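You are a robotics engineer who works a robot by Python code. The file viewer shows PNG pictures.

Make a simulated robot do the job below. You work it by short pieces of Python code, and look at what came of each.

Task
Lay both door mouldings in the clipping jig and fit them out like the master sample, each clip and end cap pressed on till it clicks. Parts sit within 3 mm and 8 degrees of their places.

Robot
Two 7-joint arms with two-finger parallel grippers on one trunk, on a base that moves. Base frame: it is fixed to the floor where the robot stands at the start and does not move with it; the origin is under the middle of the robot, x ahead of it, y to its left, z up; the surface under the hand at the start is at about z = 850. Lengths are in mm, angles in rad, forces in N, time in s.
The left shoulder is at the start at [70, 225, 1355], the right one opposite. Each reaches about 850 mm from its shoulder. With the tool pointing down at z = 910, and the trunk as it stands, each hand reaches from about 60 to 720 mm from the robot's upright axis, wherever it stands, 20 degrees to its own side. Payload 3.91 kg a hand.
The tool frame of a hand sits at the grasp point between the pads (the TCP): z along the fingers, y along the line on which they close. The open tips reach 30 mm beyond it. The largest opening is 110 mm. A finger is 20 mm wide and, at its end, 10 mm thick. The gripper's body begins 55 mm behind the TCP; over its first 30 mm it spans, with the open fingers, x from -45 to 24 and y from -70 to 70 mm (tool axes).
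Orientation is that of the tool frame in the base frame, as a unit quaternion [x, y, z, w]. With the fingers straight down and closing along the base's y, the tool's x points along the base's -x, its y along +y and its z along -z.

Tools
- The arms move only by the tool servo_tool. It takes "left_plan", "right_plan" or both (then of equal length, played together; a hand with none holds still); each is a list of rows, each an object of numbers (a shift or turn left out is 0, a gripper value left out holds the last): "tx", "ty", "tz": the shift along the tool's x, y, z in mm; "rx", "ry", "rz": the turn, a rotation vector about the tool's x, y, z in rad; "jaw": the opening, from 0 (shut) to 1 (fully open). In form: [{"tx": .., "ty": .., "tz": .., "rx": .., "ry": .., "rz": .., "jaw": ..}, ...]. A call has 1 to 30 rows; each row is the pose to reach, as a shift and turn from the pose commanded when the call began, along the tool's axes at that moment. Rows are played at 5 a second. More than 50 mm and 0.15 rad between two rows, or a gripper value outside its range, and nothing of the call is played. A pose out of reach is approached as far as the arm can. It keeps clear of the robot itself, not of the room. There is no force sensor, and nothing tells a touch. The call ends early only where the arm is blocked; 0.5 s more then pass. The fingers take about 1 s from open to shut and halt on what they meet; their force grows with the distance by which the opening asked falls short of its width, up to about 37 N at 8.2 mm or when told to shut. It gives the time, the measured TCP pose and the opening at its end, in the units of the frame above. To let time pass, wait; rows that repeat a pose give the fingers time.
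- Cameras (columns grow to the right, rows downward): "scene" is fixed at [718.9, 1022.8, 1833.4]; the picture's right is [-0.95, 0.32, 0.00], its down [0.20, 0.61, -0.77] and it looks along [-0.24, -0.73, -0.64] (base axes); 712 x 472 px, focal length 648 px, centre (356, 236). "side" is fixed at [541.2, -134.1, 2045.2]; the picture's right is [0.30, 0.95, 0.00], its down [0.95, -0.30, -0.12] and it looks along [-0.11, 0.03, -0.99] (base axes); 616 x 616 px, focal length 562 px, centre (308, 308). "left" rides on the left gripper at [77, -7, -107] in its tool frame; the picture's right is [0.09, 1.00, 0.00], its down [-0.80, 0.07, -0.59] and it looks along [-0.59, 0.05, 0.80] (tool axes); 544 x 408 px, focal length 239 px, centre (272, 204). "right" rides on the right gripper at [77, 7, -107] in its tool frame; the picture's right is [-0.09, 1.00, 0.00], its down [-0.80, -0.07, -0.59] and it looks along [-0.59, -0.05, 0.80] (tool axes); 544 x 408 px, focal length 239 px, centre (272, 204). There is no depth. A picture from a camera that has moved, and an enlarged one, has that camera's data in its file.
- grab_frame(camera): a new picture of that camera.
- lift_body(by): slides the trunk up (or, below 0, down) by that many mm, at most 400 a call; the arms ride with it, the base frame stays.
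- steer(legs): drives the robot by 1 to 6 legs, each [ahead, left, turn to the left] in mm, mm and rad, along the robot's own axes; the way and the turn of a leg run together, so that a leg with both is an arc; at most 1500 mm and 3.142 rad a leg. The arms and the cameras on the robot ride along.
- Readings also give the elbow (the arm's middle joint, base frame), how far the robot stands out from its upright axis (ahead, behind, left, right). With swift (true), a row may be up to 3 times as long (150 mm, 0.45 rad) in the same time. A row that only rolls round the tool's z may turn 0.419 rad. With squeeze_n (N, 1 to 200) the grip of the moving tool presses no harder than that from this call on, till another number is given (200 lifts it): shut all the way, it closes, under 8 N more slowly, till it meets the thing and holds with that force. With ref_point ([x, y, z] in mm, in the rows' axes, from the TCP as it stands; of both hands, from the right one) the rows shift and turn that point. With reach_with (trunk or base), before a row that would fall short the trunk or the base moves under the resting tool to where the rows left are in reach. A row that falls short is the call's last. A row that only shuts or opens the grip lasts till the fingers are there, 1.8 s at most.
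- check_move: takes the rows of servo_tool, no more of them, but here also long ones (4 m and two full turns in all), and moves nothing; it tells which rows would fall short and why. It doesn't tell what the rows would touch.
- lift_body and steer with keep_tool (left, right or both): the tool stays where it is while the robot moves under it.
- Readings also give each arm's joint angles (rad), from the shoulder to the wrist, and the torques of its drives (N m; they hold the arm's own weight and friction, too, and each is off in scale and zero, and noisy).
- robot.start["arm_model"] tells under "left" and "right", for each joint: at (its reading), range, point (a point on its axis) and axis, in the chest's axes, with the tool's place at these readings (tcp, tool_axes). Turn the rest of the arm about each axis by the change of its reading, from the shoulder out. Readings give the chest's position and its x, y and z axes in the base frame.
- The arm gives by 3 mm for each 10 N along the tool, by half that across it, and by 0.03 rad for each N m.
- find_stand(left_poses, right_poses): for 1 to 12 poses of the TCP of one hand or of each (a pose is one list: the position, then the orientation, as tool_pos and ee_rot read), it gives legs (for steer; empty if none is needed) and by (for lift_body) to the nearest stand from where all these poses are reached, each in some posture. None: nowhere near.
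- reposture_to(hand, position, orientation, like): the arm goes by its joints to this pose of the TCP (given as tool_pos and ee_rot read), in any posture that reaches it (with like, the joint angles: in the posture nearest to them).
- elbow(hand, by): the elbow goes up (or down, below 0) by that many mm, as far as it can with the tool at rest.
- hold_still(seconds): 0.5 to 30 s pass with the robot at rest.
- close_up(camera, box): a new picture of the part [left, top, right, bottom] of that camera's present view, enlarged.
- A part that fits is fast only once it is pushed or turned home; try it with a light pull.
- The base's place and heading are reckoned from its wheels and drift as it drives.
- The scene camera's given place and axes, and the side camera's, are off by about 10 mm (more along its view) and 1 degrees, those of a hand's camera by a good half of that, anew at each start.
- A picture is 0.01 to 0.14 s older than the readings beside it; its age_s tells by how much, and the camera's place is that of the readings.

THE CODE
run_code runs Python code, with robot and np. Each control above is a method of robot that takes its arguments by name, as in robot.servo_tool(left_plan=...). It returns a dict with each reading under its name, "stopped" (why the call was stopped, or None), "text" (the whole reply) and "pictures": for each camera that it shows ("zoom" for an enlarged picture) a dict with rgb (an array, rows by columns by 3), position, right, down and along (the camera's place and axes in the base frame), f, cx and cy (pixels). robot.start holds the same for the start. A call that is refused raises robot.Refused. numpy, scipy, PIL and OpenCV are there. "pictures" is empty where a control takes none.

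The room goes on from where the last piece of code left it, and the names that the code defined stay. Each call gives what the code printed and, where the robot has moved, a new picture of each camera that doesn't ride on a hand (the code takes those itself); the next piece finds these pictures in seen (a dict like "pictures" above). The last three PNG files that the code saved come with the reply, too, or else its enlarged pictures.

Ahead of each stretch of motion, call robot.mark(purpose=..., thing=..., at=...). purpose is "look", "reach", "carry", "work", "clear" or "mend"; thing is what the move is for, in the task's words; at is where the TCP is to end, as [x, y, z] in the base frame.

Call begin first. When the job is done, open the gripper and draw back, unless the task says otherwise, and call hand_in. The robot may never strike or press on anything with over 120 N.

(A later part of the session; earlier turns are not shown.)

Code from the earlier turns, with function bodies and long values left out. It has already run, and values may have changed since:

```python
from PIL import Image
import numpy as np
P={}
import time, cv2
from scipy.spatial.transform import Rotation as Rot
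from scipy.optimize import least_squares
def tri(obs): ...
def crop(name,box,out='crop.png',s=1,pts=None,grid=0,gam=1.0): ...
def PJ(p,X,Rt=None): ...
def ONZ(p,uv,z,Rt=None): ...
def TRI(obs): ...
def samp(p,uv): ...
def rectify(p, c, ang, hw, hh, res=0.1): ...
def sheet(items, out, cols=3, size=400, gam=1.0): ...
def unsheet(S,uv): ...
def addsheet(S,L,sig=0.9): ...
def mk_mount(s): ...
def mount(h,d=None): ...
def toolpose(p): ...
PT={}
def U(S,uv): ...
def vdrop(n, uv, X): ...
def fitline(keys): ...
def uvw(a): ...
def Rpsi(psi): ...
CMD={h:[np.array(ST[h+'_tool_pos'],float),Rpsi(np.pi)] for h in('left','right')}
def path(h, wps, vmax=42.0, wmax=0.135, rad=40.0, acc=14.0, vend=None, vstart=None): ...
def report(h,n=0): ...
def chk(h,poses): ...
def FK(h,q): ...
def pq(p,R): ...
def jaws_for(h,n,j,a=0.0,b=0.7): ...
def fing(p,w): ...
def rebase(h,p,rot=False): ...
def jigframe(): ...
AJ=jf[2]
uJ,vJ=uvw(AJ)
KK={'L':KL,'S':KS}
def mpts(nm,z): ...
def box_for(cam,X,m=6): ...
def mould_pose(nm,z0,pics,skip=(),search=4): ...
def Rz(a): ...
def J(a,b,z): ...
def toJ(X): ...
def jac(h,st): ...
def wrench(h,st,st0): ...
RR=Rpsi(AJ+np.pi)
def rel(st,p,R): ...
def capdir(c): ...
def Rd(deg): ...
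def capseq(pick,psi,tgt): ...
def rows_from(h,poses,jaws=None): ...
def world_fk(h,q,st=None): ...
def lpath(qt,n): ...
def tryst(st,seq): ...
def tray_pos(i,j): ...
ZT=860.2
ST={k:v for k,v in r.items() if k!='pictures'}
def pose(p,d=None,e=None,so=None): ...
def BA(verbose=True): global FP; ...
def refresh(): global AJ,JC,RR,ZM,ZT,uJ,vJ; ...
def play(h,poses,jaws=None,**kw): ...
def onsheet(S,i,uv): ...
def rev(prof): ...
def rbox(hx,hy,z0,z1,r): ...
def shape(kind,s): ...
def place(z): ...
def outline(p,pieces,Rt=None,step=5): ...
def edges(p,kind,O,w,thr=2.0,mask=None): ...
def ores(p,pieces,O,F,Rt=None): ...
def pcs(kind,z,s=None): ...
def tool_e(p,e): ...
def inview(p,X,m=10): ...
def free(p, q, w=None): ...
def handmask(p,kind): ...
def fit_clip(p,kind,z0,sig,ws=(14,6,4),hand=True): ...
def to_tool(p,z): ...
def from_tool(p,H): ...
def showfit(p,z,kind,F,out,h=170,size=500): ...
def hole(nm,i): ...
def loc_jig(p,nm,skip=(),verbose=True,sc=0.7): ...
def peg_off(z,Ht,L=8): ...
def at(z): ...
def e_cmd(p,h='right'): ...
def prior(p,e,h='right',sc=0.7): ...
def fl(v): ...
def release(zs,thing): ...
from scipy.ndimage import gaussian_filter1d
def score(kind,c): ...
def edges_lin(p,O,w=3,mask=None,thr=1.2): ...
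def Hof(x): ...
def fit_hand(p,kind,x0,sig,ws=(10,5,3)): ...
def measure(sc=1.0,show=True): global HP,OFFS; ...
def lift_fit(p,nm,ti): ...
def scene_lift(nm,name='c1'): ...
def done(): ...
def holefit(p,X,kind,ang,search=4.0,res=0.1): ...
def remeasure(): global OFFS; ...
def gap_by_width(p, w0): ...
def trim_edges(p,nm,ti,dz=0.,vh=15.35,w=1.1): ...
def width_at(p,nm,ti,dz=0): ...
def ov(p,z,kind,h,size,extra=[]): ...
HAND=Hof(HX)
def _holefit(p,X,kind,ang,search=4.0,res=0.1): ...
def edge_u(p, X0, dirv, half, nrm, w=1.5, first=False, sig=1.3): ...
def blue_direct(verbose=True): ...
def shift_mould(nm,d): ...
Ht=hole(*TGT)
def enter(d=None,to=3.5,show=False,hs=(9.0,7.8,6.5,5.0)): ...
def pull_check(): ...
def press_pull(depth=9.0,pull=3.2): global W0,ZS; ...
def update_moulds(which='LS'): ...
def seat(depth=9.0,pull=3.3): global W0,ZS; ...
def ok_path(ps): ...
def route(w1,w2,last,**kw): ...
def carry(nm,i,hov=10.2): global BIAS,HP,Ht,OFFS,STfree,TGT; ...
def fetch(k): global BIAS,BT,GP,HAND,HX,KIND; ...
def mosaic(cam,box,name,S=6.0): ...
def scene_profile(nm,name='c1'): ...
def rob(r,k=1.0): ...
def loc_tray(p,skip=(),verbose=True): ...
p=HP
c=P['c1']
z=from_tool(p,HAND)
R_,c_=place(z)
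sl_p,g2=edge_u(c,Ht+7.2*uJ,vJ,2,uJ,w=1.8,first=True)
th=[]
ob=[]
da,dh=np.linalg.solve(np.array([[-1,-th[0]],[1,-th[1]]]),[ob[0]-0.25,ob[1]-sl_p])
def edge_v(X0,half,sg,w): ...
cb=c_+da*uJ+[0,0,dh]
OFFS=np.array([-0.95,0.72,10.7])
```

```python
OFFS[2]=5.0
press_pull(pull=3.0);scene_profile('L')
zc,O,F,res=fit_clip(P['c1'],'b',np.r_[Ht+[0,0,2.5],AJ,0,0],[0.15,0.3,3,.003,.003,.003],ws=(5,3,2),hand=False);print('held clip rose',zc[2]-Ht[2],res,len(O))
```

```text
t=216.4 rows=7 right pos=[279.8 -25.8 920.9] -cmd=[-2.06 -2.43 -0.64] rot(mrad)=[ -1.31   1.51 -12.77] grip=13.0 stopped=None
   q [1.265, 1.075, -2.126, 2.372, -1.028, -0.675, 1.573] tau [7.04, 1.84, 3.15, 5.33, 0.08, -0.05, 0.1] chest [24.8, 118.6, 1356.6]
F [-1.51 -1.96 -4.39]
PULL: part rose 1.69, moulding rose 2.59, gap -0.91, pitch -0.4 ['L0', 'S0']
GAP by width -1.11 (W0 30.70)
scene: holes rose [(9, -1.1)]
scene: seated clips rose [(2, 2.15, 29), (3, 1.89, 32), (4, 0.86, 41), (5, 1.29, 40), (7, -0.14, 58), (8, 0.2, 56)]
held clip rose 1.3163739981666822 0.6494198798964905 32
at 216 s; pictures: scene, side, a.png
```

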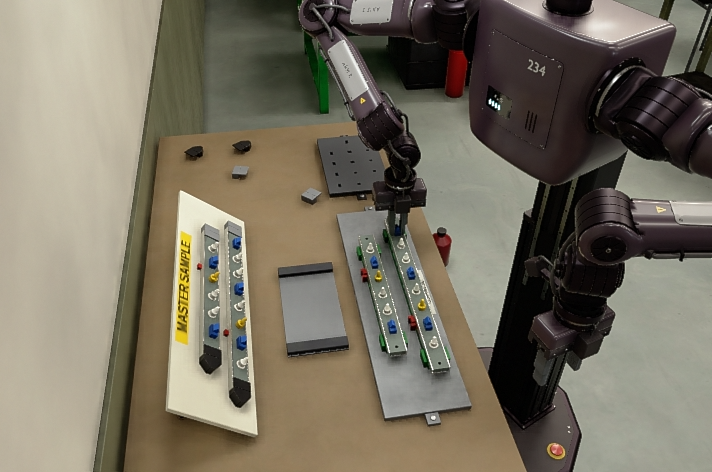

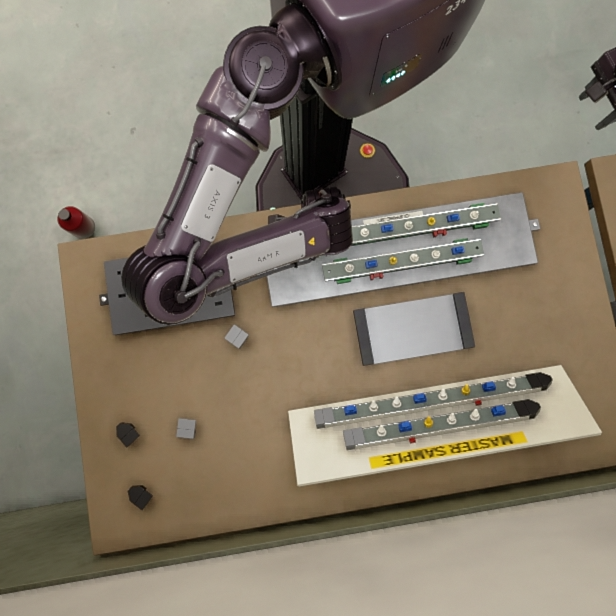

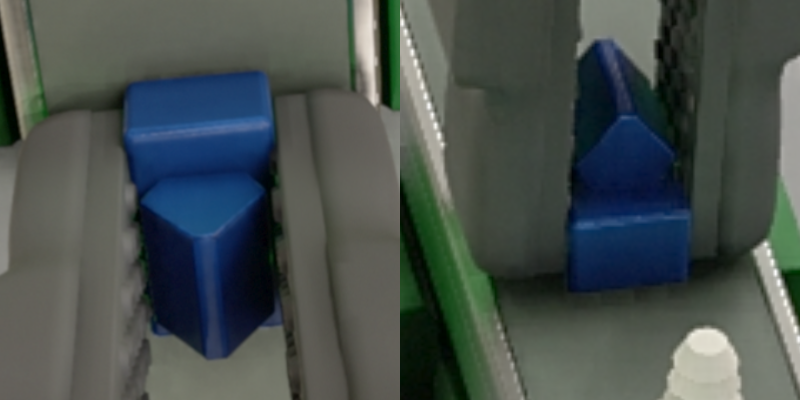

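```python
ims=[];CAPS={}
for cn in('GA','GB','BA','BB'):
    X=[PT[f'{cn}{i}'] for i in range(4)];lip=(X[0]+X[1])/2;end=(X[2]+X[3])/2;d=lip-end;a1=np.arctan2(d[1],d[0])
    w=X[0]-X[1];a2=np.arctan2(w[1],w[0]);a2=a2+np.pi/2 if np.cos(a2+np.pi/2-a1)>0 else a2-np.pi/2
    a=np.angle(np.exp(1j*a1)+np.exp(1j*a2));u,v=uvw(a);zt=np.mean([x[2] for x in X])
    c0=np.r_[lip[:2],zt]-20.3*u
    ts=np.arange(-3,3,0.02);lum=np.mean([samp(P['mS'],PJ(P['mS'],c0+ts[:,None]*u+o*v)).mean(1) for o in np.linspace(-13,13,27)],0);seam=ts[np.argmin(gaussian_filter1d(lum,8))]
    c0=c0+seam*u;CAPS[cn]=dict(c=c0,a=a)
    print(cn,'seam',c0,'dir %.2f (%.2f %.2f)'%tuple(np.degrees([a,a1,a2])),'lip %.2f block %.2f width %.2f'%((lip-c0)@u,(c0-end)@u,np.linalg.norm(w[:2])),'z',[round(float(x[2]),2) for x in X])
    im=rectify(P['mS'],c0,a,36,24,0.125);im=(255*(im/255.)**0.6).astype(np.uint8).copy()
    for s in range(-30,31,10): cv2.line(im,(int((s+36)/.125),0),(int((s+36)/.125),25),(255,0,255),1)
    for s in(-18,18): cv2.line(im,(0,int((s+24)/.125)),(25,int((s+24)/.125)),(255,0,255),1)
    ims.append(im)
Image.fromarray(np.vstack([np.hstack(ims[:2]),np.hstack(ims[2:])])).save('a.png')
crop('mC',[180,1300,620,1720],'b.png',2.2,gam=0.55)
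```

```text
GA seam [ 421.88 -251.85  866.45] dir -142.47 (-142.38 217.43) lip 20.06 block 17.33 width 35.27 z [866.53, 866.39, 866.27, 866.62]
GB seam [ 573.36 -406.96  866.64] dir 156.67 (156.74 156.61) lip 20.28 block 16.89 width 35.49 z [866.4, 866.42, 867.0, 866.72]
BA seam [ 546.31 -526.03  866.65] dir 26.11 (26.18 26.03) lip 20.48 block 26.53 width 35.31 z [866.65, 866.65, 866.65, 866.67]
BB seam [ 675.37 -534.4   866.66] dir 37.41 (37.42 37.41) lip 20.30 block 26.44 width 35.63 z [866.66, 866.67, 866.65, 866.66]
at 216 s; pictures: a.png, b.png
```

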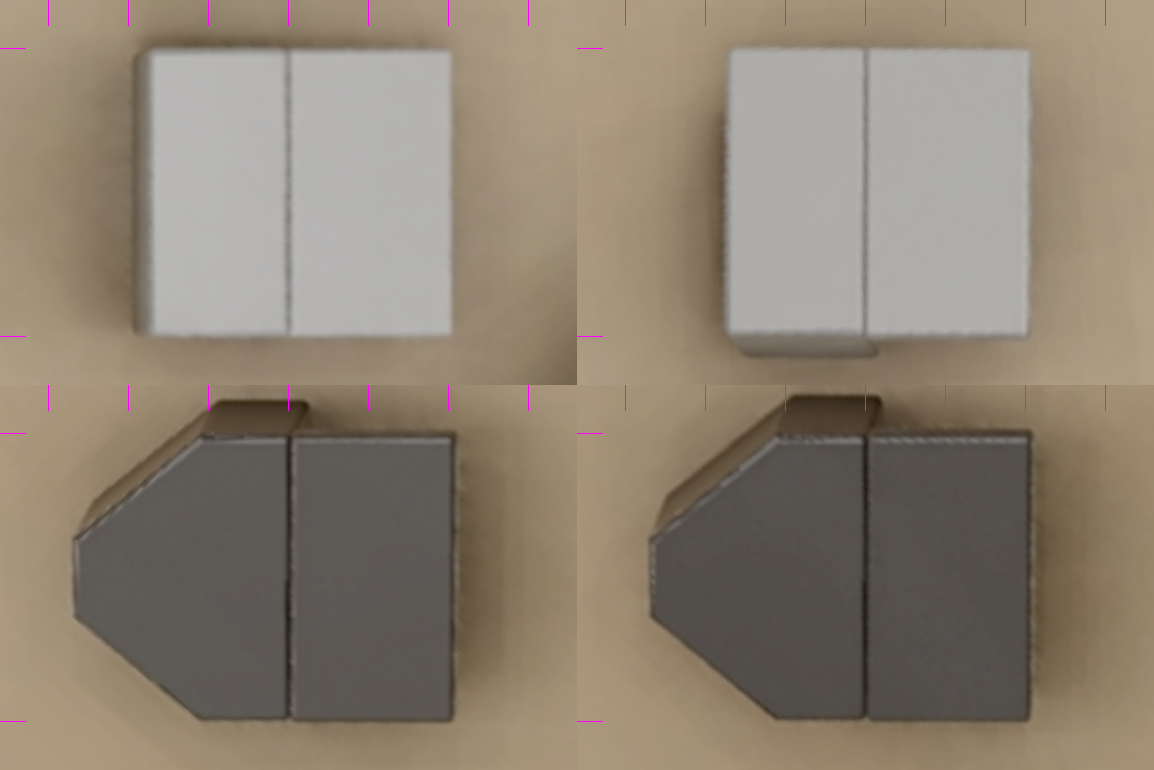

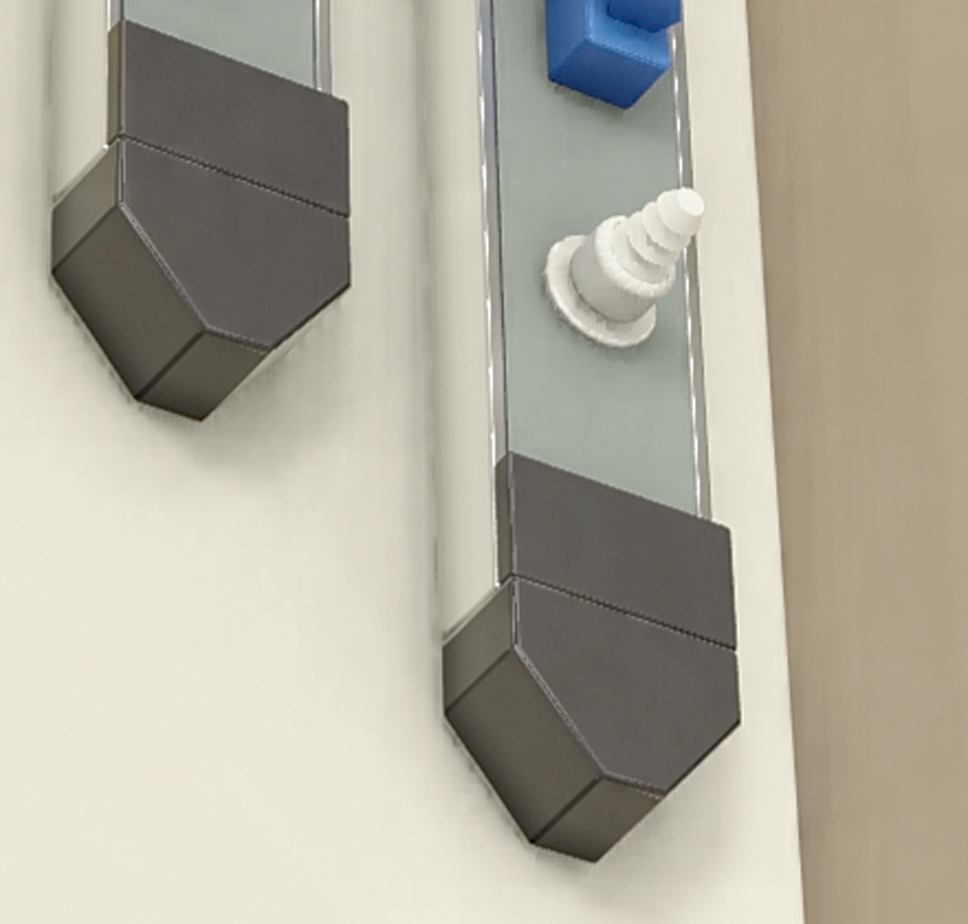

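```python
done()
ZTAB=ZT-12
def cap_grasp(cn,back):
    C=CAPS[cn];u,v=uvw(C['a']);g=C['c']-back*u;g[2]=ZTAB+3.0+30.1
    psi=C['a']+np.pi if cn[0]=='G' else C['a']
    return g,Rpsi(psi)
def mid_rot(R0,R1,ccw,f=0.5):
    a0=np.arctan2(R0[1,0],R0[0,0]);a1=np.arctan2(R1[1,0],R1[0,0]);d=(a1-a0)%(2*np.pi)
    if not ccw: d-=2*np.pi
    return Rpsi(a0+f*d)
g,Rg=cap_grasp('GA',11.7);BT=np.array([-2.0,-1.0,1.0]);BIAS=BT.copy()
p0,R0=CMD['right']
ps=path('right',[(np.r_[p0[:2],955],R0,12),(np.r_[g[:2]-BT[:2],950],Rg,35),(g-BT+[0,0,26],Rg)],vmax=40,acc=11)
print(len(ps))
robot.mark(purpose='reach',thing='grey end cap',at=fl(g))
r=play('right',ps,jaws_for('right',len(ps),52,0.3,0.8))
p=mosaic('right',[180,60,360,240],'k1');p['e']=0.6*e_cmd(p)
crop(p,[0,0,4000,4000],'a.png',0.9,pts=[PJ(p,PT[f'GA{i}']) for i in range(4)])
```

```text
t=217.3 rows=2 right pos=[279.1 -26.4 919.8] -cmd=[-2.76 -3.03  1.06] rot(mrad)=[ -1.31   1.51 -12.77] grip=29.8 stopped=None
   q [1.258, 1.07, -2.128, 2.363, -1.019, -0.677, 1.564] tau [6.72, 2.04, 2.87, 4.68, 0.04, -0.06, 0.1] chest [24.7, 118.4, 1356.8]
23
t=222.3 rows=23 right pos=[ 427.5 -247.7  909.7] -cmd=[-5.66 -3.98  0.97] rot(mrad)=[-5.07  2.5  -7.66] grip=51.8 stopped=None
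   q [1.347, 1.621, -2.007, 1.874, -0.93, -0.176, -1.752] tau [4.97, 4.02, 5.26, 1.78, 0.17, -0.23, 0.1] chest [25.1, 118.0, 1354.0]
at 222 s; pictures: scene, side, a.png
```

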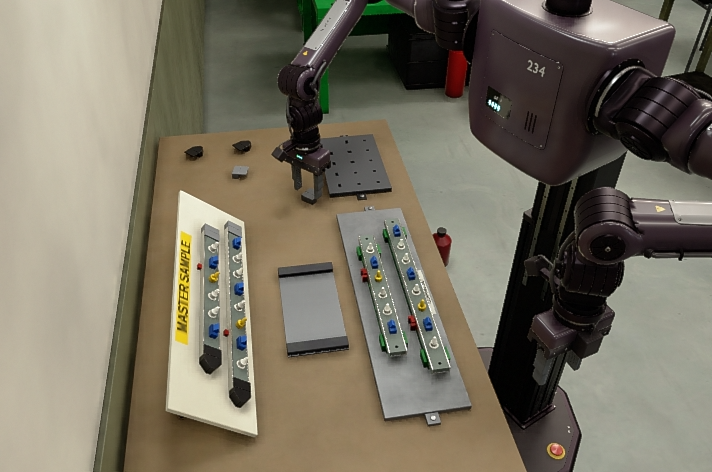

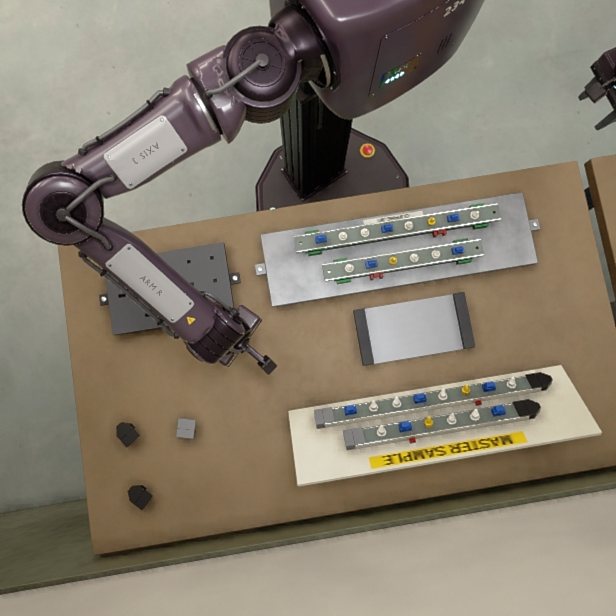

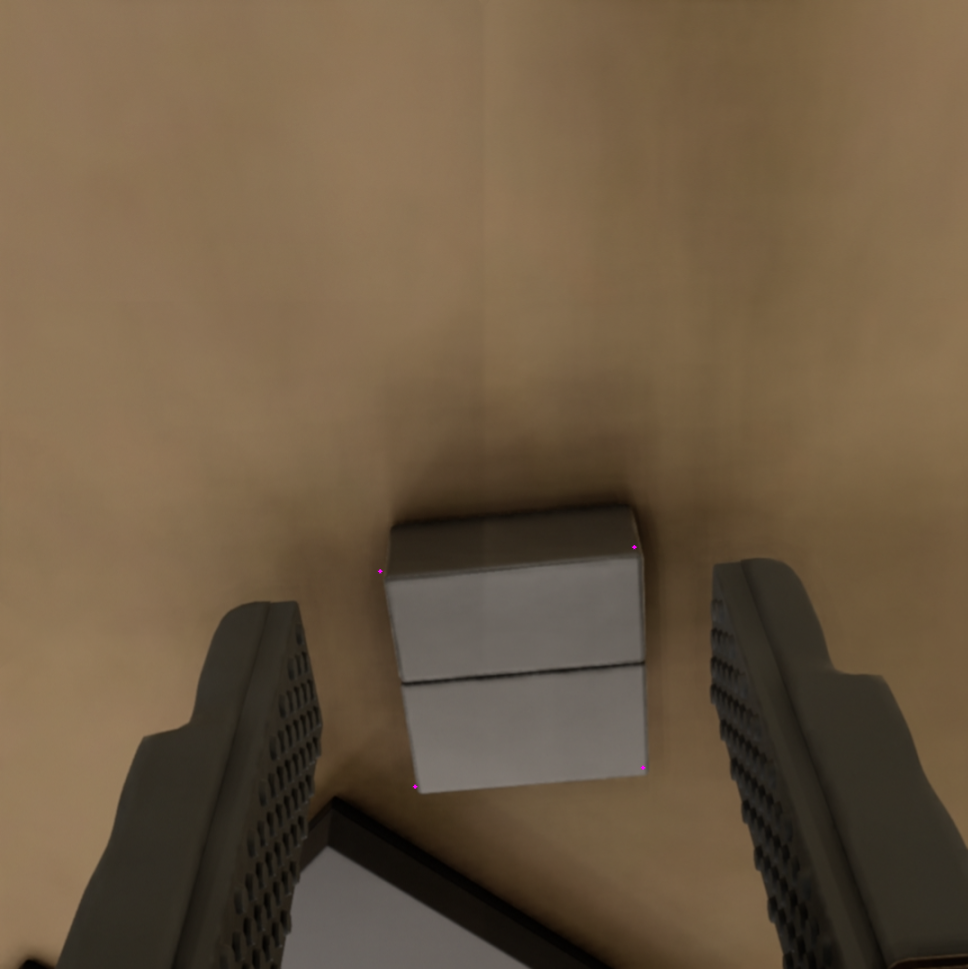

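```python
def cap_tool(p,x0,y0,zt,sgn,w=3.0,verbose=True):
    # the cap's top face in the tool frame; sgn: direction of the lip along the tool's x
    Mt=mount('right');ts=np.arange(-w,w,0.02);xs=[]
    for yy in(-9,9):
        lum=np.mean([samp(p,PJ(p,np.stack([x0+ts,np.full(len(ts),y0+yy+o),np.full(len(ts),zt+0.2)],1),Mt)).mean(1) for o in np.linspace(-3,3,13)],0)
        l2=gaussian_filter1d(lum,8)-gaussian_filter1d(lum,45);xs.append(x0+ts[np.argmin(l2[30:-30])+30])
    xc=np.mean(xs);yaw=(xs[1]-xs[0])/18
    def ed(X0,dirv,half,nrm,ww):
        t=np.arange(-ww-.6,ww+.6,0.02);v=np.mean([samp(p,PJ(p,X0+t[:,None]*nrm+o*dirv,Mt)) for o in np.linspace(-half,half,11)],0)
        g=np.linalg.norm(gaussian_filter1d(v,6,axis=0,order=1),axis=1)[30:-30];return t[30+np.argmax(g)],g.max()/0.02
    ex,ey=np.eye(3)[:2]
    ys=[y0+s*(17.9+ed(np.array([xc+sgn*13,y0+s*17.9,zt+.25]),ex,3,s*ey,2.0)[0]) for s in(-1,1)]
    lp=20.5+ed(np.array([xc+sgn*20.5,y0,zt+(0.3 if sgn<0 else 2.7)]),ey,8,sgn*ex,1.5)[0]
    if verbose: print('cap in tool: seam x %.2f y %.2f yaw %.1f mrad width %.2f lip %.2f (z top %.2f)'%(xc,np.mean(ys),yaw*1000,ys[1]-ys[0],lp,zt))
    return xc,np.mean(ys),yaw
Rt,t=toolpose(p);cl=Rt.T@(CAPS['GA']['c']-t);print(cl)
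xc,yc,yaw=cap_tool(p,cl[0],cl[1],cl[2],-1)
d=Rt@np.array([xc+11.7,yc-0.08,0]);p0,R0=CMD['right']
g2=np.r_[p0[:2]+d[:2],p0[2]-(t[2]-g[2])];print(d,g2)
ps=path('right',[(np.r_[g2[:2],p0[2]-10],R0,6),(g2,R0)],vmax=15,acc=6)
r=play('right',ps+[ps[-1]],[None]*len(ps)+[0])
p=mosaic('right',[180,60,360,240],'k2');p['e']=0.6*e_cmd(p)
Rt,t=toolpose(p);ZTOP=(Rt.T@(CAPS['GA']['c']-t))[2]
CX=cap_tool(p,-11.7,0.08,ZTOP,-1)
crop(p,[150,400,950,1076],'a.png',1.0)
```

```text
[-10.94   0.47  43.17]
cap in tool: seam x -12.37 y 0.81 yaw 1.1 mrad width 35.36 lip 20.22 (z top 43.17)
[-0.09 -0.99  0.  ] [ 433.06 -244.71  882.87]
t=224.9 rows=6 right pos=[ 429.  -247.8  883.9] -cmd=[-4.06 -3.09  1.03] rot(mrad)=[-3.83  5.04 -9.55] grip=34.7 stopped=None
   q [1.295, 1.562, -2.04, 1.813, -0.845, -0.168, -1.756] tau [5.29, 4.05, 4.95, 1.63, 0.18, -0.14, 0.02] chest [25.3, 117.9, 1354.0]
cap in tool: seam x -11.13 y -0.23 yaw 3.3 mrad width 35.42 lip 20.10 (z top 17.79)
at 225 s; pictures: scene, side, a.png
```

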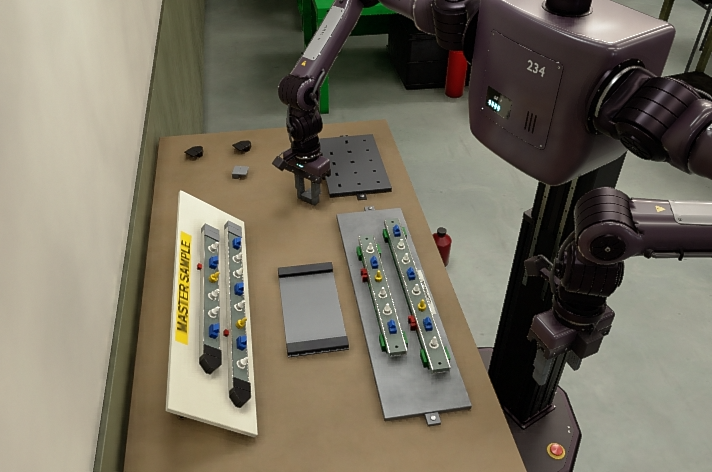

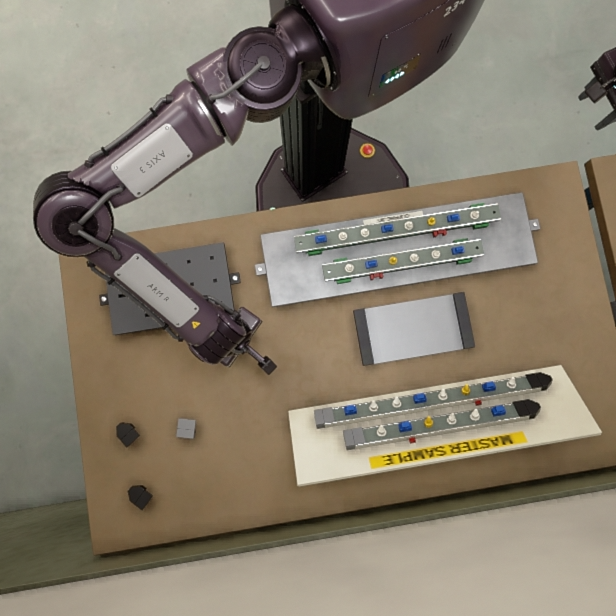

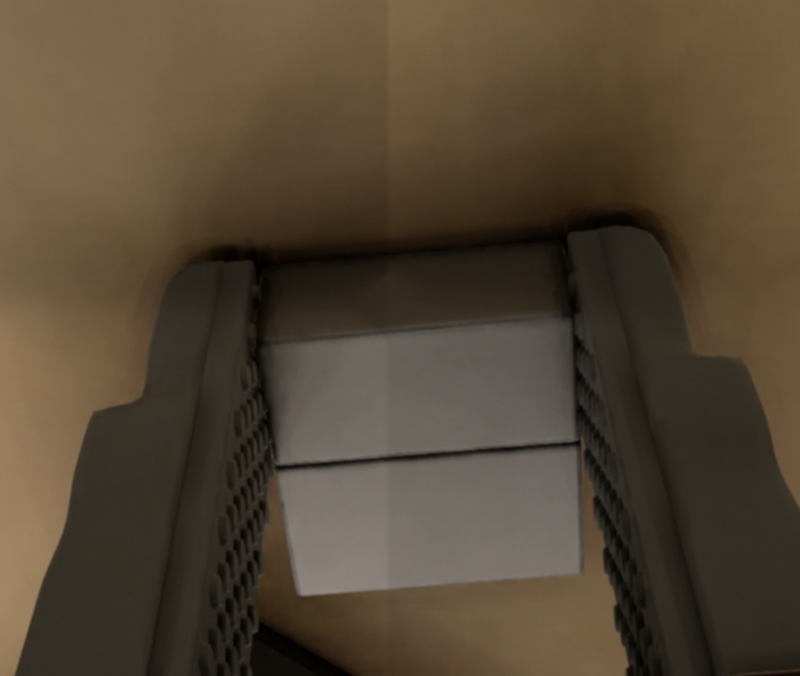

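```python
update_moulds()
def cap_target(nm,end):
    i=0 if end<0 else len(KK[nm])-1;H=hole(nm,i);u=hole(nm,len(KK[nm])-1)-hole(nm,0);u[2]=0;u/=np.linalg.norm(u)
    return H+end*12.6*u+[0,0,3.0],u,i
SEAM,uM,ci=cap_target('L',-1);TGT=('L',ci);Ht=hole(*TGT)
CH=np.array([CX[0],CX[1],ZTOP])
BJ=np.array([-1.2,0.0,0.2])
RC=Rz(0.003)@RR
T=SEAM-2.5*uM+[0,0,10.5]-RR@CH-BJ
p0,R0=CMD['right']
ps=path('right',[(np.r_[p0[:2],934],None,30),(np.r_[(T-6*uM)[:2],934],RC,14),(T,RC)],vmax=40,acc=10);print(len(ps))
robot.mark(purpose='carry',thing='grey end cap',at=fl(SEAM-RR@CH))
r=play('right',ps);BIAS=BJ.copy();STfree=ST
p=mosaic('right',[90,0,450,240],'k3');p['e']=0.7*e_cmd(p)
crop(p,[0,0,4000,4000],'b.png',0.6,gam=0.8)
c=mosaic('scene',box_for('scene',np.array([Ht+[0,0,15]]),30),'c1');S=sheet([('c1',PJ(c,Ht+[0,0,8]),90)],'a.png',1,900,0.6)
```

```text
L shift [ 1.19 -0.32  0.25] max res 0.06 4 now along 0.61, ends across -0.40 0.28
S shift [ 0.   -0.01 -0.  ] max res 0.08 4 now along -0.47, ends across -0.55 0.18
20
t=229.3 rows=20 right pos=[268.9 -93.3 919.7] -cmd=[-2.87 -2.15  1.68] rot(mrad)=[  1.51   1.31 -10.13] grip=34.7 stopped=None
   q [1.196, 1.471, -2.149, 2.412, -0.846, -0.682, 1.105] tau [2.59, 3.84, 1.89, 4.9, 0.17, -0.28, 0.04] chest [24.9, 118.5, 1354.0]
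at 229 s; pictures: scene, side, b.png, a.png
```

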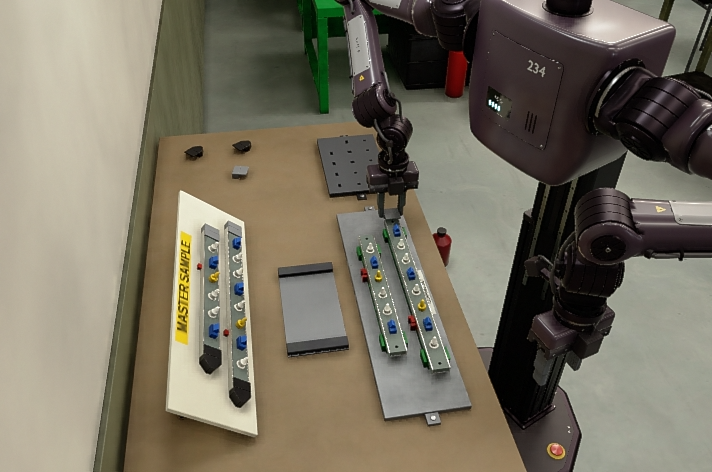

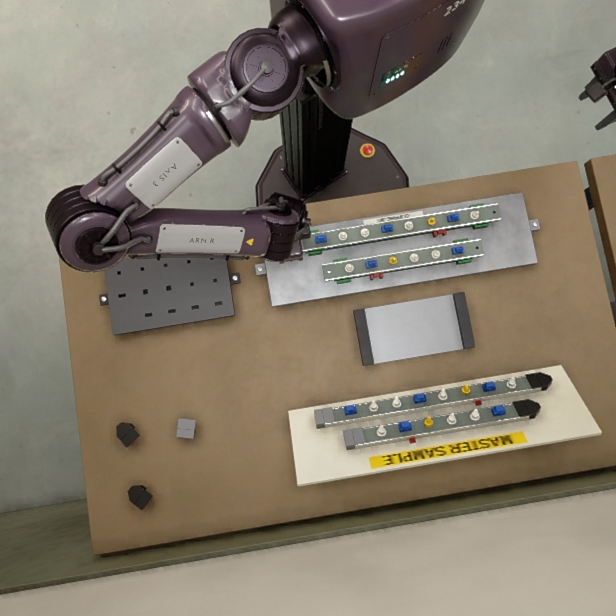

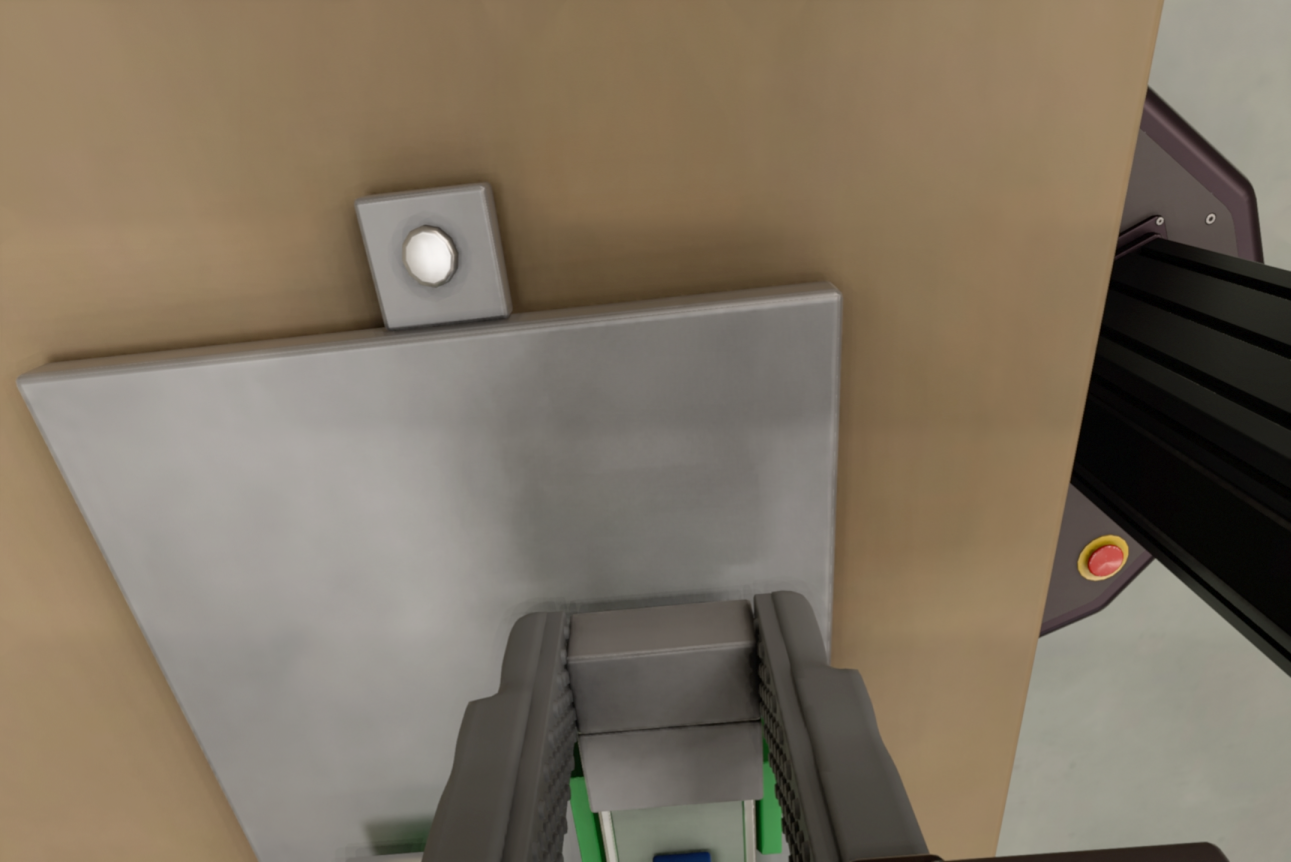

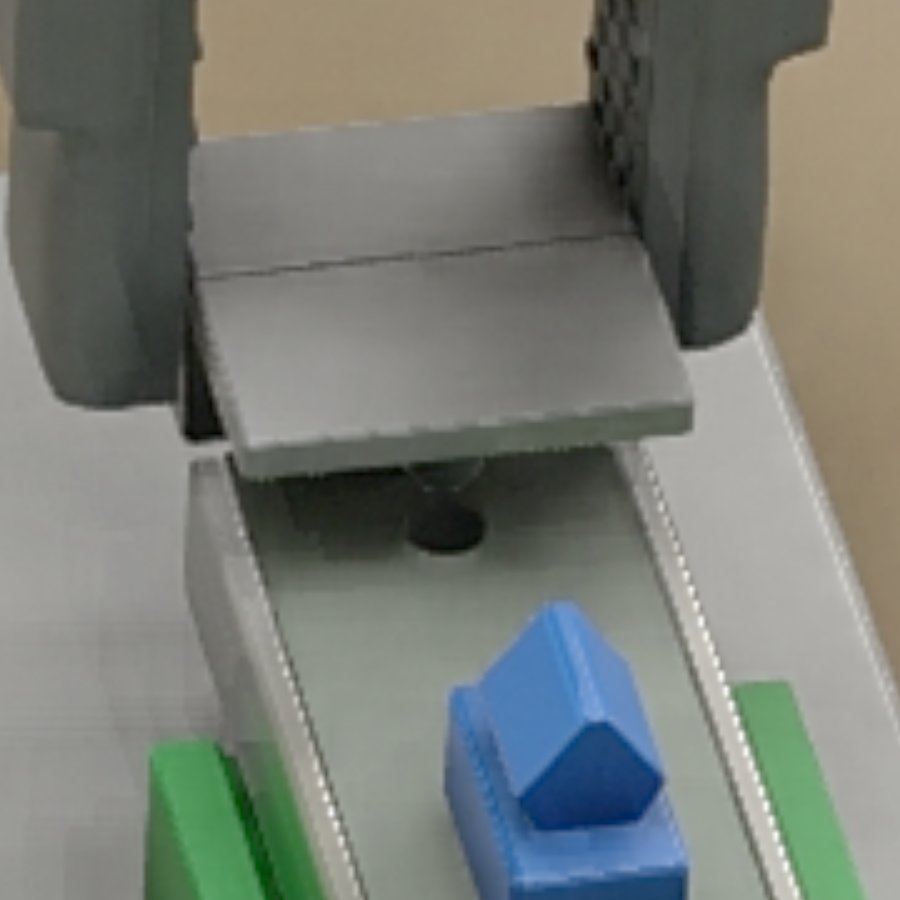

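```python
Sc=S
S5=sheet([('mS',(986,502),30),('mC',(857/.7,347/.7),30),('mR',(1758,482),45),('k3',(430/.6,257/.6),160),('mS',(2632,236),30),('mC',(1122/.7,1225/.7),40)],'a.png',3,400,0.8)
```

```text
at 229 s; pictures: a.png
```

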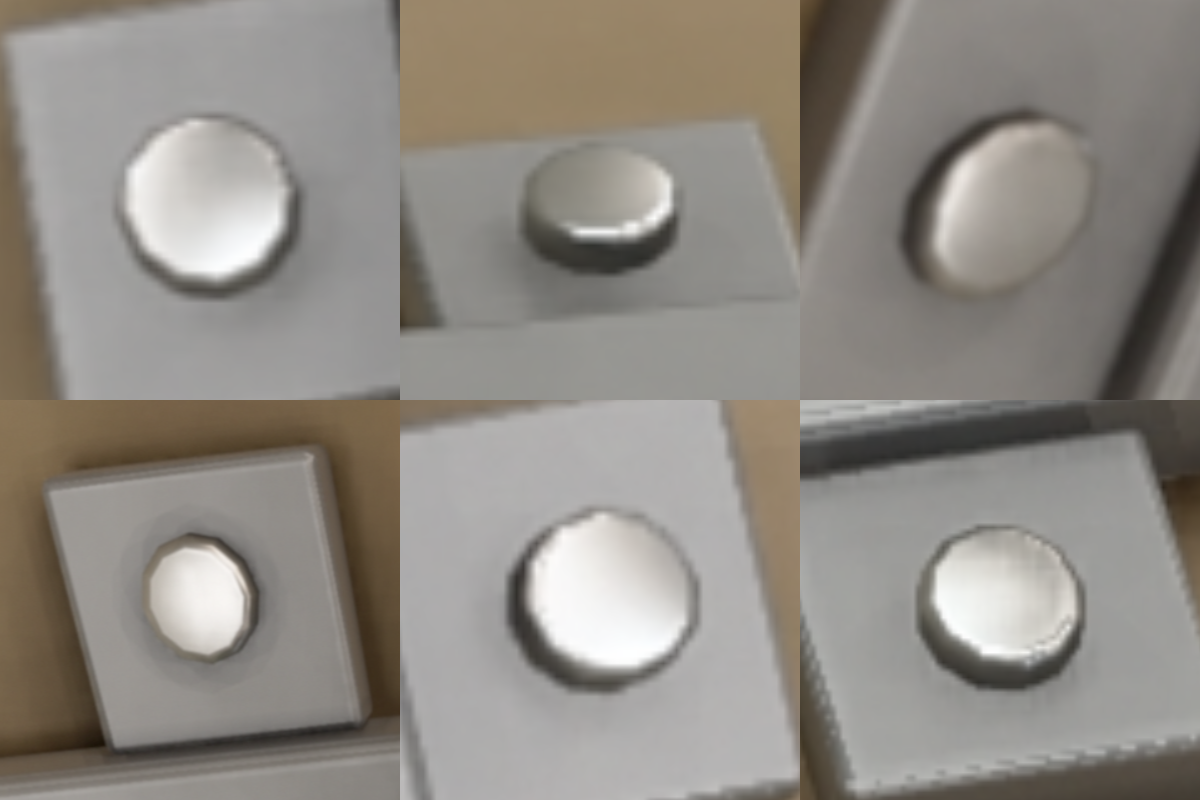

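```python
BOLT,e=TRI([unsheet(S5,q) for q in[(208,206),(600,208),(1000,203)]]);print(BOLT,toJ(BOLT),e)
BOLT2,e=TRI([unsheet(S5,q) for q in[(602,599),(1000,607)]]);print(toJ(BOLT2),e)
def cap_pts(sgn):
    a=CX[2];ex=np.array([1,-a,0.]);ey=np.array([a,1,0.])
    return lambda s,y,z=0: CH+sgn*s*ex+y*ey+[0,0,z]
def cap_fix(p,hand_obs,scene_obs,sgn,clipsil=(),sc=0.9):
    cp=cap_pts(sgn);c=P['c1']
    def f(x):
        e=x[:6];Rt=pose(p,e=e);Tt,tt=tool_e(p,e)
        r=[(PJ(p,X,Rt)-uv)/s for X,uv,s in hand_obs]+[(PJ(c,tt+Tt@(cp(*q)+x[6]*np.array([-.66,0,1.])))-uv)/0.6 for q,uv in scene_obs]
        r+=[rob(ores(p,pc,O,F,Rt)/2)/4 for pc,O,F in clipsil]
        return np.concatenate(r+[prior(p,e,sc=sc),[x[6]/0.5]])
    s=least_squares(f,np.r_[p['e'],0],x_scale=[1,1,1,.003,.003,.003,1]);p['e']=s.x[:6];Tt,tt=toolpose(p)
    dz=s.x[6]*np.array([-.66,0,1.]);u,v=uM,np.array([uM[1],-uM[0],0]);peg=tt+Tt@(cp(12.6,0,3)+dz);d=peg-Ht
    lipdir=Tt@(cp(1,0)-cp(0,0));yaw=np.arctan2(uM[0]*lipdir[1]-uM[1]*lipdir[0],uM@lipdir);yaw=(yaw+np.pi/2)%np.pi-np.pi/2
    print('res',np.round(s.fun[:2*(len(hand_obs)+len(scene_obs))],1),'dz in hand %.2f'%s.x[6],'true-cmd',tt-CMD['right'][0],Rot.from_matrix(Tt@CMD['right'][1].T).as_rotvec()*1000)
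    print('PEG along %.2f across %.2f lip height %.2f yaw %.1f lip pitch %.1f'%(d@u,d@v,d[2],yaw*1000,lipdir[2]*1000))
    return np.array([d@u,d@v,d[2]]),yaw
so=[((20.3,-17.8,0.2),(244,449)),((20.3,17.8,0.2),(692,402)),((0,-17.8,0.2),(199,279)),((0,17.8,0.2),(638,234))]
OFFS,YAW=cap_fix(P['k3'],[(BOLT,unsheet(S5,(201,598))[1],1.5)],[(q,unsheet(Sc,uv)[1]) for q,uv in so],-1)
print('hole seen',toJ(ONZ(P['c1'],unsheet(Sc,(446,527))[1],ZM))-toJ(Ht))
print(cap_tool(P['k3'],CX[0],CX[1],ZTOP,-1))
```

```text
[ 296.25 -163.9   858.41] [-302.08   34.94  858.41] [0.04 0.09 0.05]
[301.89  34.89 858.13] [0.02 0.02]
res [-0.3  0.1  0.4 -0.9  1.5 -1.1 -2.5  1.4  0.1  0.8] dz in hand -0.24 true-cmd [-1.54 -0.43  1.06] [-1.49  2.36 -3.05]
PEG along -3.17 across -0.38 lip height 11.56 yaw 4.9 lip pitch -1.8
hole seen [-0.34 -0.13 -0.01]
cap in tool: seam x -11.05 y 0.04 yaw -4.4 mrad width 36.06 lip 20.18 (z top 17.79)
(np.float64(-11.049999999999994), np.float64(0.03999999999999915), np.float64(-0.004444444444444449))
at 229 s; pictures: none, as the robot has not moved
```

```python
def cap_enter(o,to=2.5,thing='grey end cap'):
    p0,R0=CMD['right'];v=np.array([uM[1],-uM[0],0]);d=-o[0]*uM-o[1]*v;h=o[2]
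    robot.mark(purpose='work',thing=thing,at=fl(p0+d-[0,0,h]))
    rows=[(0.6,h-0.8),(1,9.2),(1,7.5),(1,5.0),(1,to)]
    r=play('right',[(p0+f*d+[0,0,z-h],R0) for f,z in rows]);print('F',wrench('right',ST,STfree)[0])
cap_enter(np.array([-3.05,-0.45,11.5]))
p=mosaic('right',[180,0,360,240],'k4');p['e']=0.7*e_cmd(p)
c=mosaic('scene',box_for('scene',np.array([Ht+[0,0,15]]),30),'c1');Sc=sheet([('c1',PJ(c,Ht+[0,0,8]),90),('k4',PJ(p,BOLT),160)],'a.png',2,720,0.6)
print(cap_tool(p,CX[0],CX[1],ZTOP,-1))
```

```text
t=230.8 rows=5 right pos=[269.3 -89.6 910.9] -cmd=[-3.34 -1.4   1.88] rot(mrad)=[  1.51   1.31 -10.13] grip=34.7 stopped=None
   q [1.173, 1.433, -2.154, 2.384, -0.812, -0.693, 1.101] tau [2.68, 4.31, 1.43, 5.1, 0.07, 0.06, 0.04] chest [24.6, 117.9, 1354.8]
F [ 1.37  2.85 -1.48 -0.9   0.16 -0.  ]
cap in tool: seam x -11.05 y 0.04 yaw -4.4 mrad width 36.14 lip 20.28 (z top 17.79)
(np.float64(-11.049999999999994), np.float64(0.03999999999999915), np.float64(-0.004444444444444449))
at 231 s; pictures: scene, side, a.png
```

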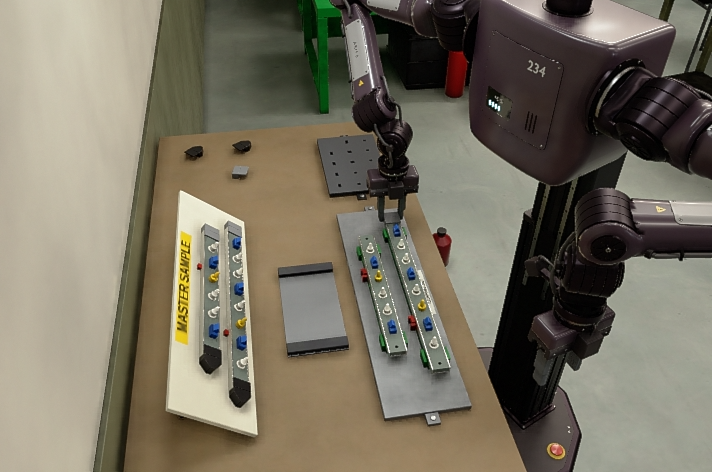

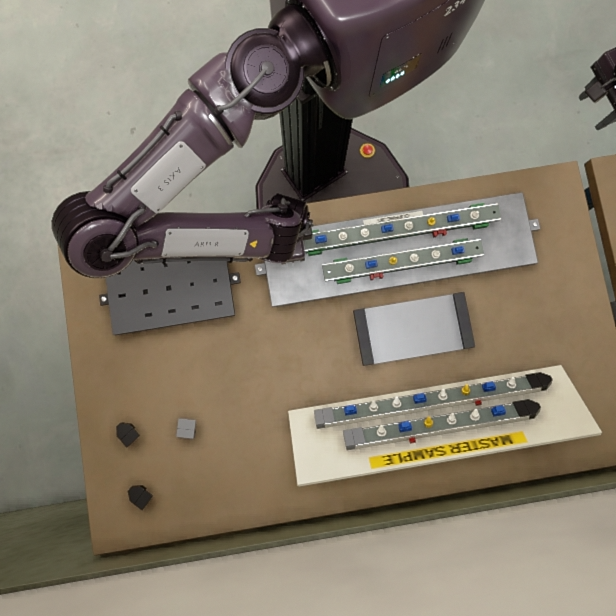

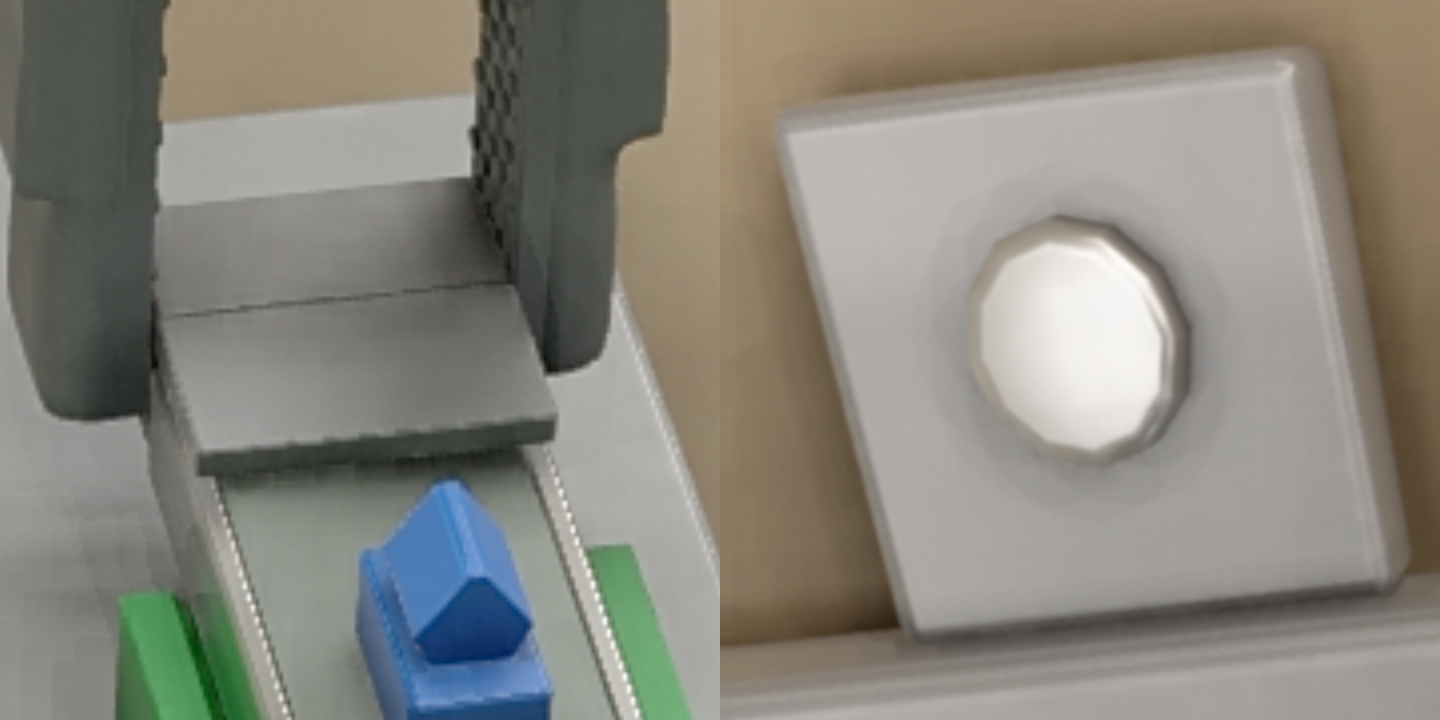

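```python
p0,R0=CMD['right'];ZS=p0[2]-2.5;at=lambda z:(np.r_[p0[:2],ZS+z],R0)
robot.mark(purpose='work',thing='grey end cap',at=fl(at(-4)[0]))
r=play('right',[at(0),at(-2.5),at(-4)]);print('F',wrench('right',ST,STfree)[0])
scene_lift('L');scene_profile('L');c=P['c1']
p=mosaic('right',[90,0,450,300],'k5')
c2=mosaic('scene',box_for('scene',np.array([SEAM+[0,0,0],SEAM-uM*30,SEAM+uM*40,SEAM+[0,0,-40]]),14),'c2')
Sx=sheet([('c2',PJ(c2,SEAM+[0,0,-3]),20),('k5',PJ(p,SEAM),420)],'a.png',2,700,0.7)
```

```text
t=231.8 rows=3 right pos=[269.4 -91.1 908.2] -cmd=[-3.24 -2.9   5.68] rot(mrad)=[ 5.64 -0.39 -8.61] grip=34.7 stopped=None
   q [1.168, 1.438, -2.154, 2.379, -0.792, -0.688, 1.082] tau [1.47, 2.19, 0.45, 3.4, 0.32, 0.58, 0.08] chest [23.3, 118.5, 1354.3]
F [-2.92 -5.55 13.18  0.6  -1.37  0.04]
scene: holes rose [(9, -0.08)]
scene: seated clips rose [(1, 0.3, 57), (2, 0.84, 54), (3, 0.79, 55), (4, 0.15, 59), (5, 0.72, 61), (6, 0.15, 65), (7, -0.02, 68), (8, 0.62, 65)]
at 232 s; pictures: scene, side, a.png
```

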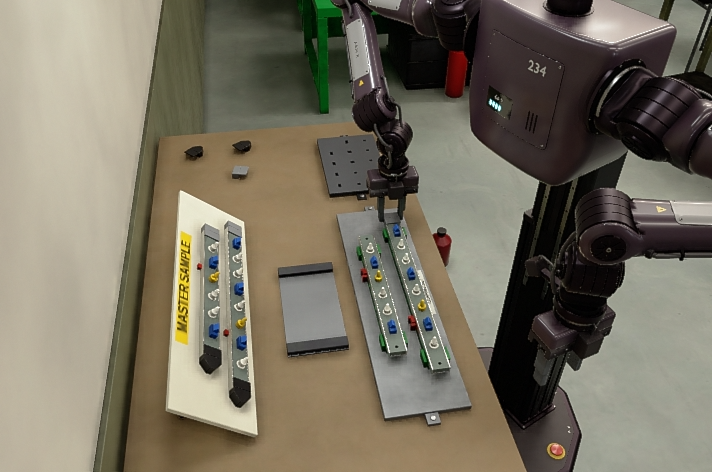

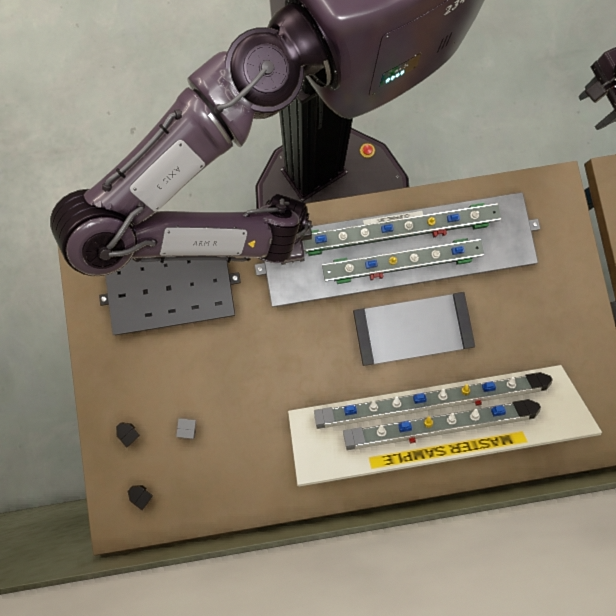

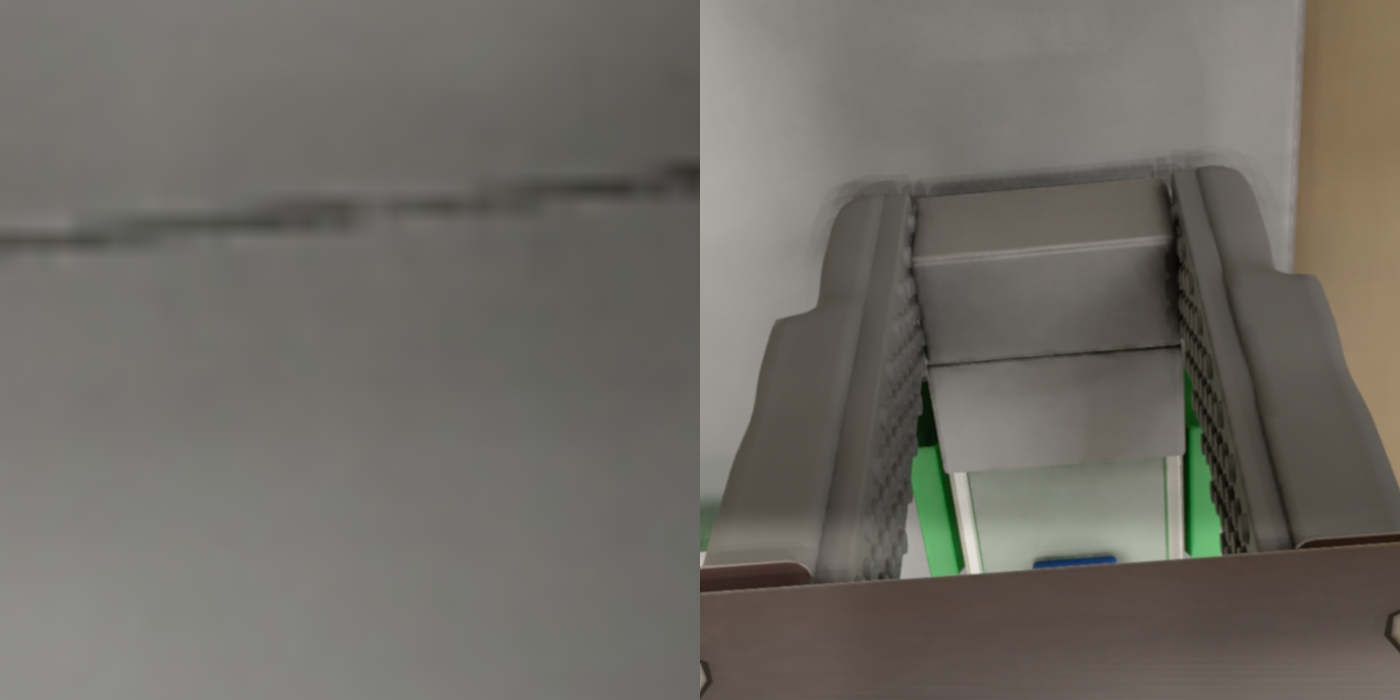

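```python
print(Sc)
Sx=sheet([('c2',PJ(c2,SEAM+uM*10+[0,0,-3]),110),('k5',PJ(p,SEAM+uM*15),200)],'a.png',2,700,0.7)
v=np.array([uM[1],-uM[0],0])
for s_,y_ in [(20.5,-18),(20.5,18),(0,-18),(0,18)]:
    print(onsheet(Sx,0,PJ(c2,SEAM+uM*s_+v*y_)), onsheet(Sx,1,PJ(p,SEAM+uM*s_+v*y_)))
cap_tool(p,CX[0],CX[1],ZTOP,-1)
```

```text
{'items': [('c1', array([178.25, 192.75]), 90), ('k4', array([156.05, 408.24]), 160)], 'cols': 2, 'size': 720}
[513.72 370.25] [1307.98  390.27]
[224.07 399.77] [806. 427.]
[477.3  265.71] [1303.57  157.15]
[190.47 294.59] [765.04 198.87]
cap in tool: seam x -11.04 y 0.03 yaw -3.3 mrad width 36.12 lip 20.28 (z top 17.79)
at 232 s; pictures: a.png
```

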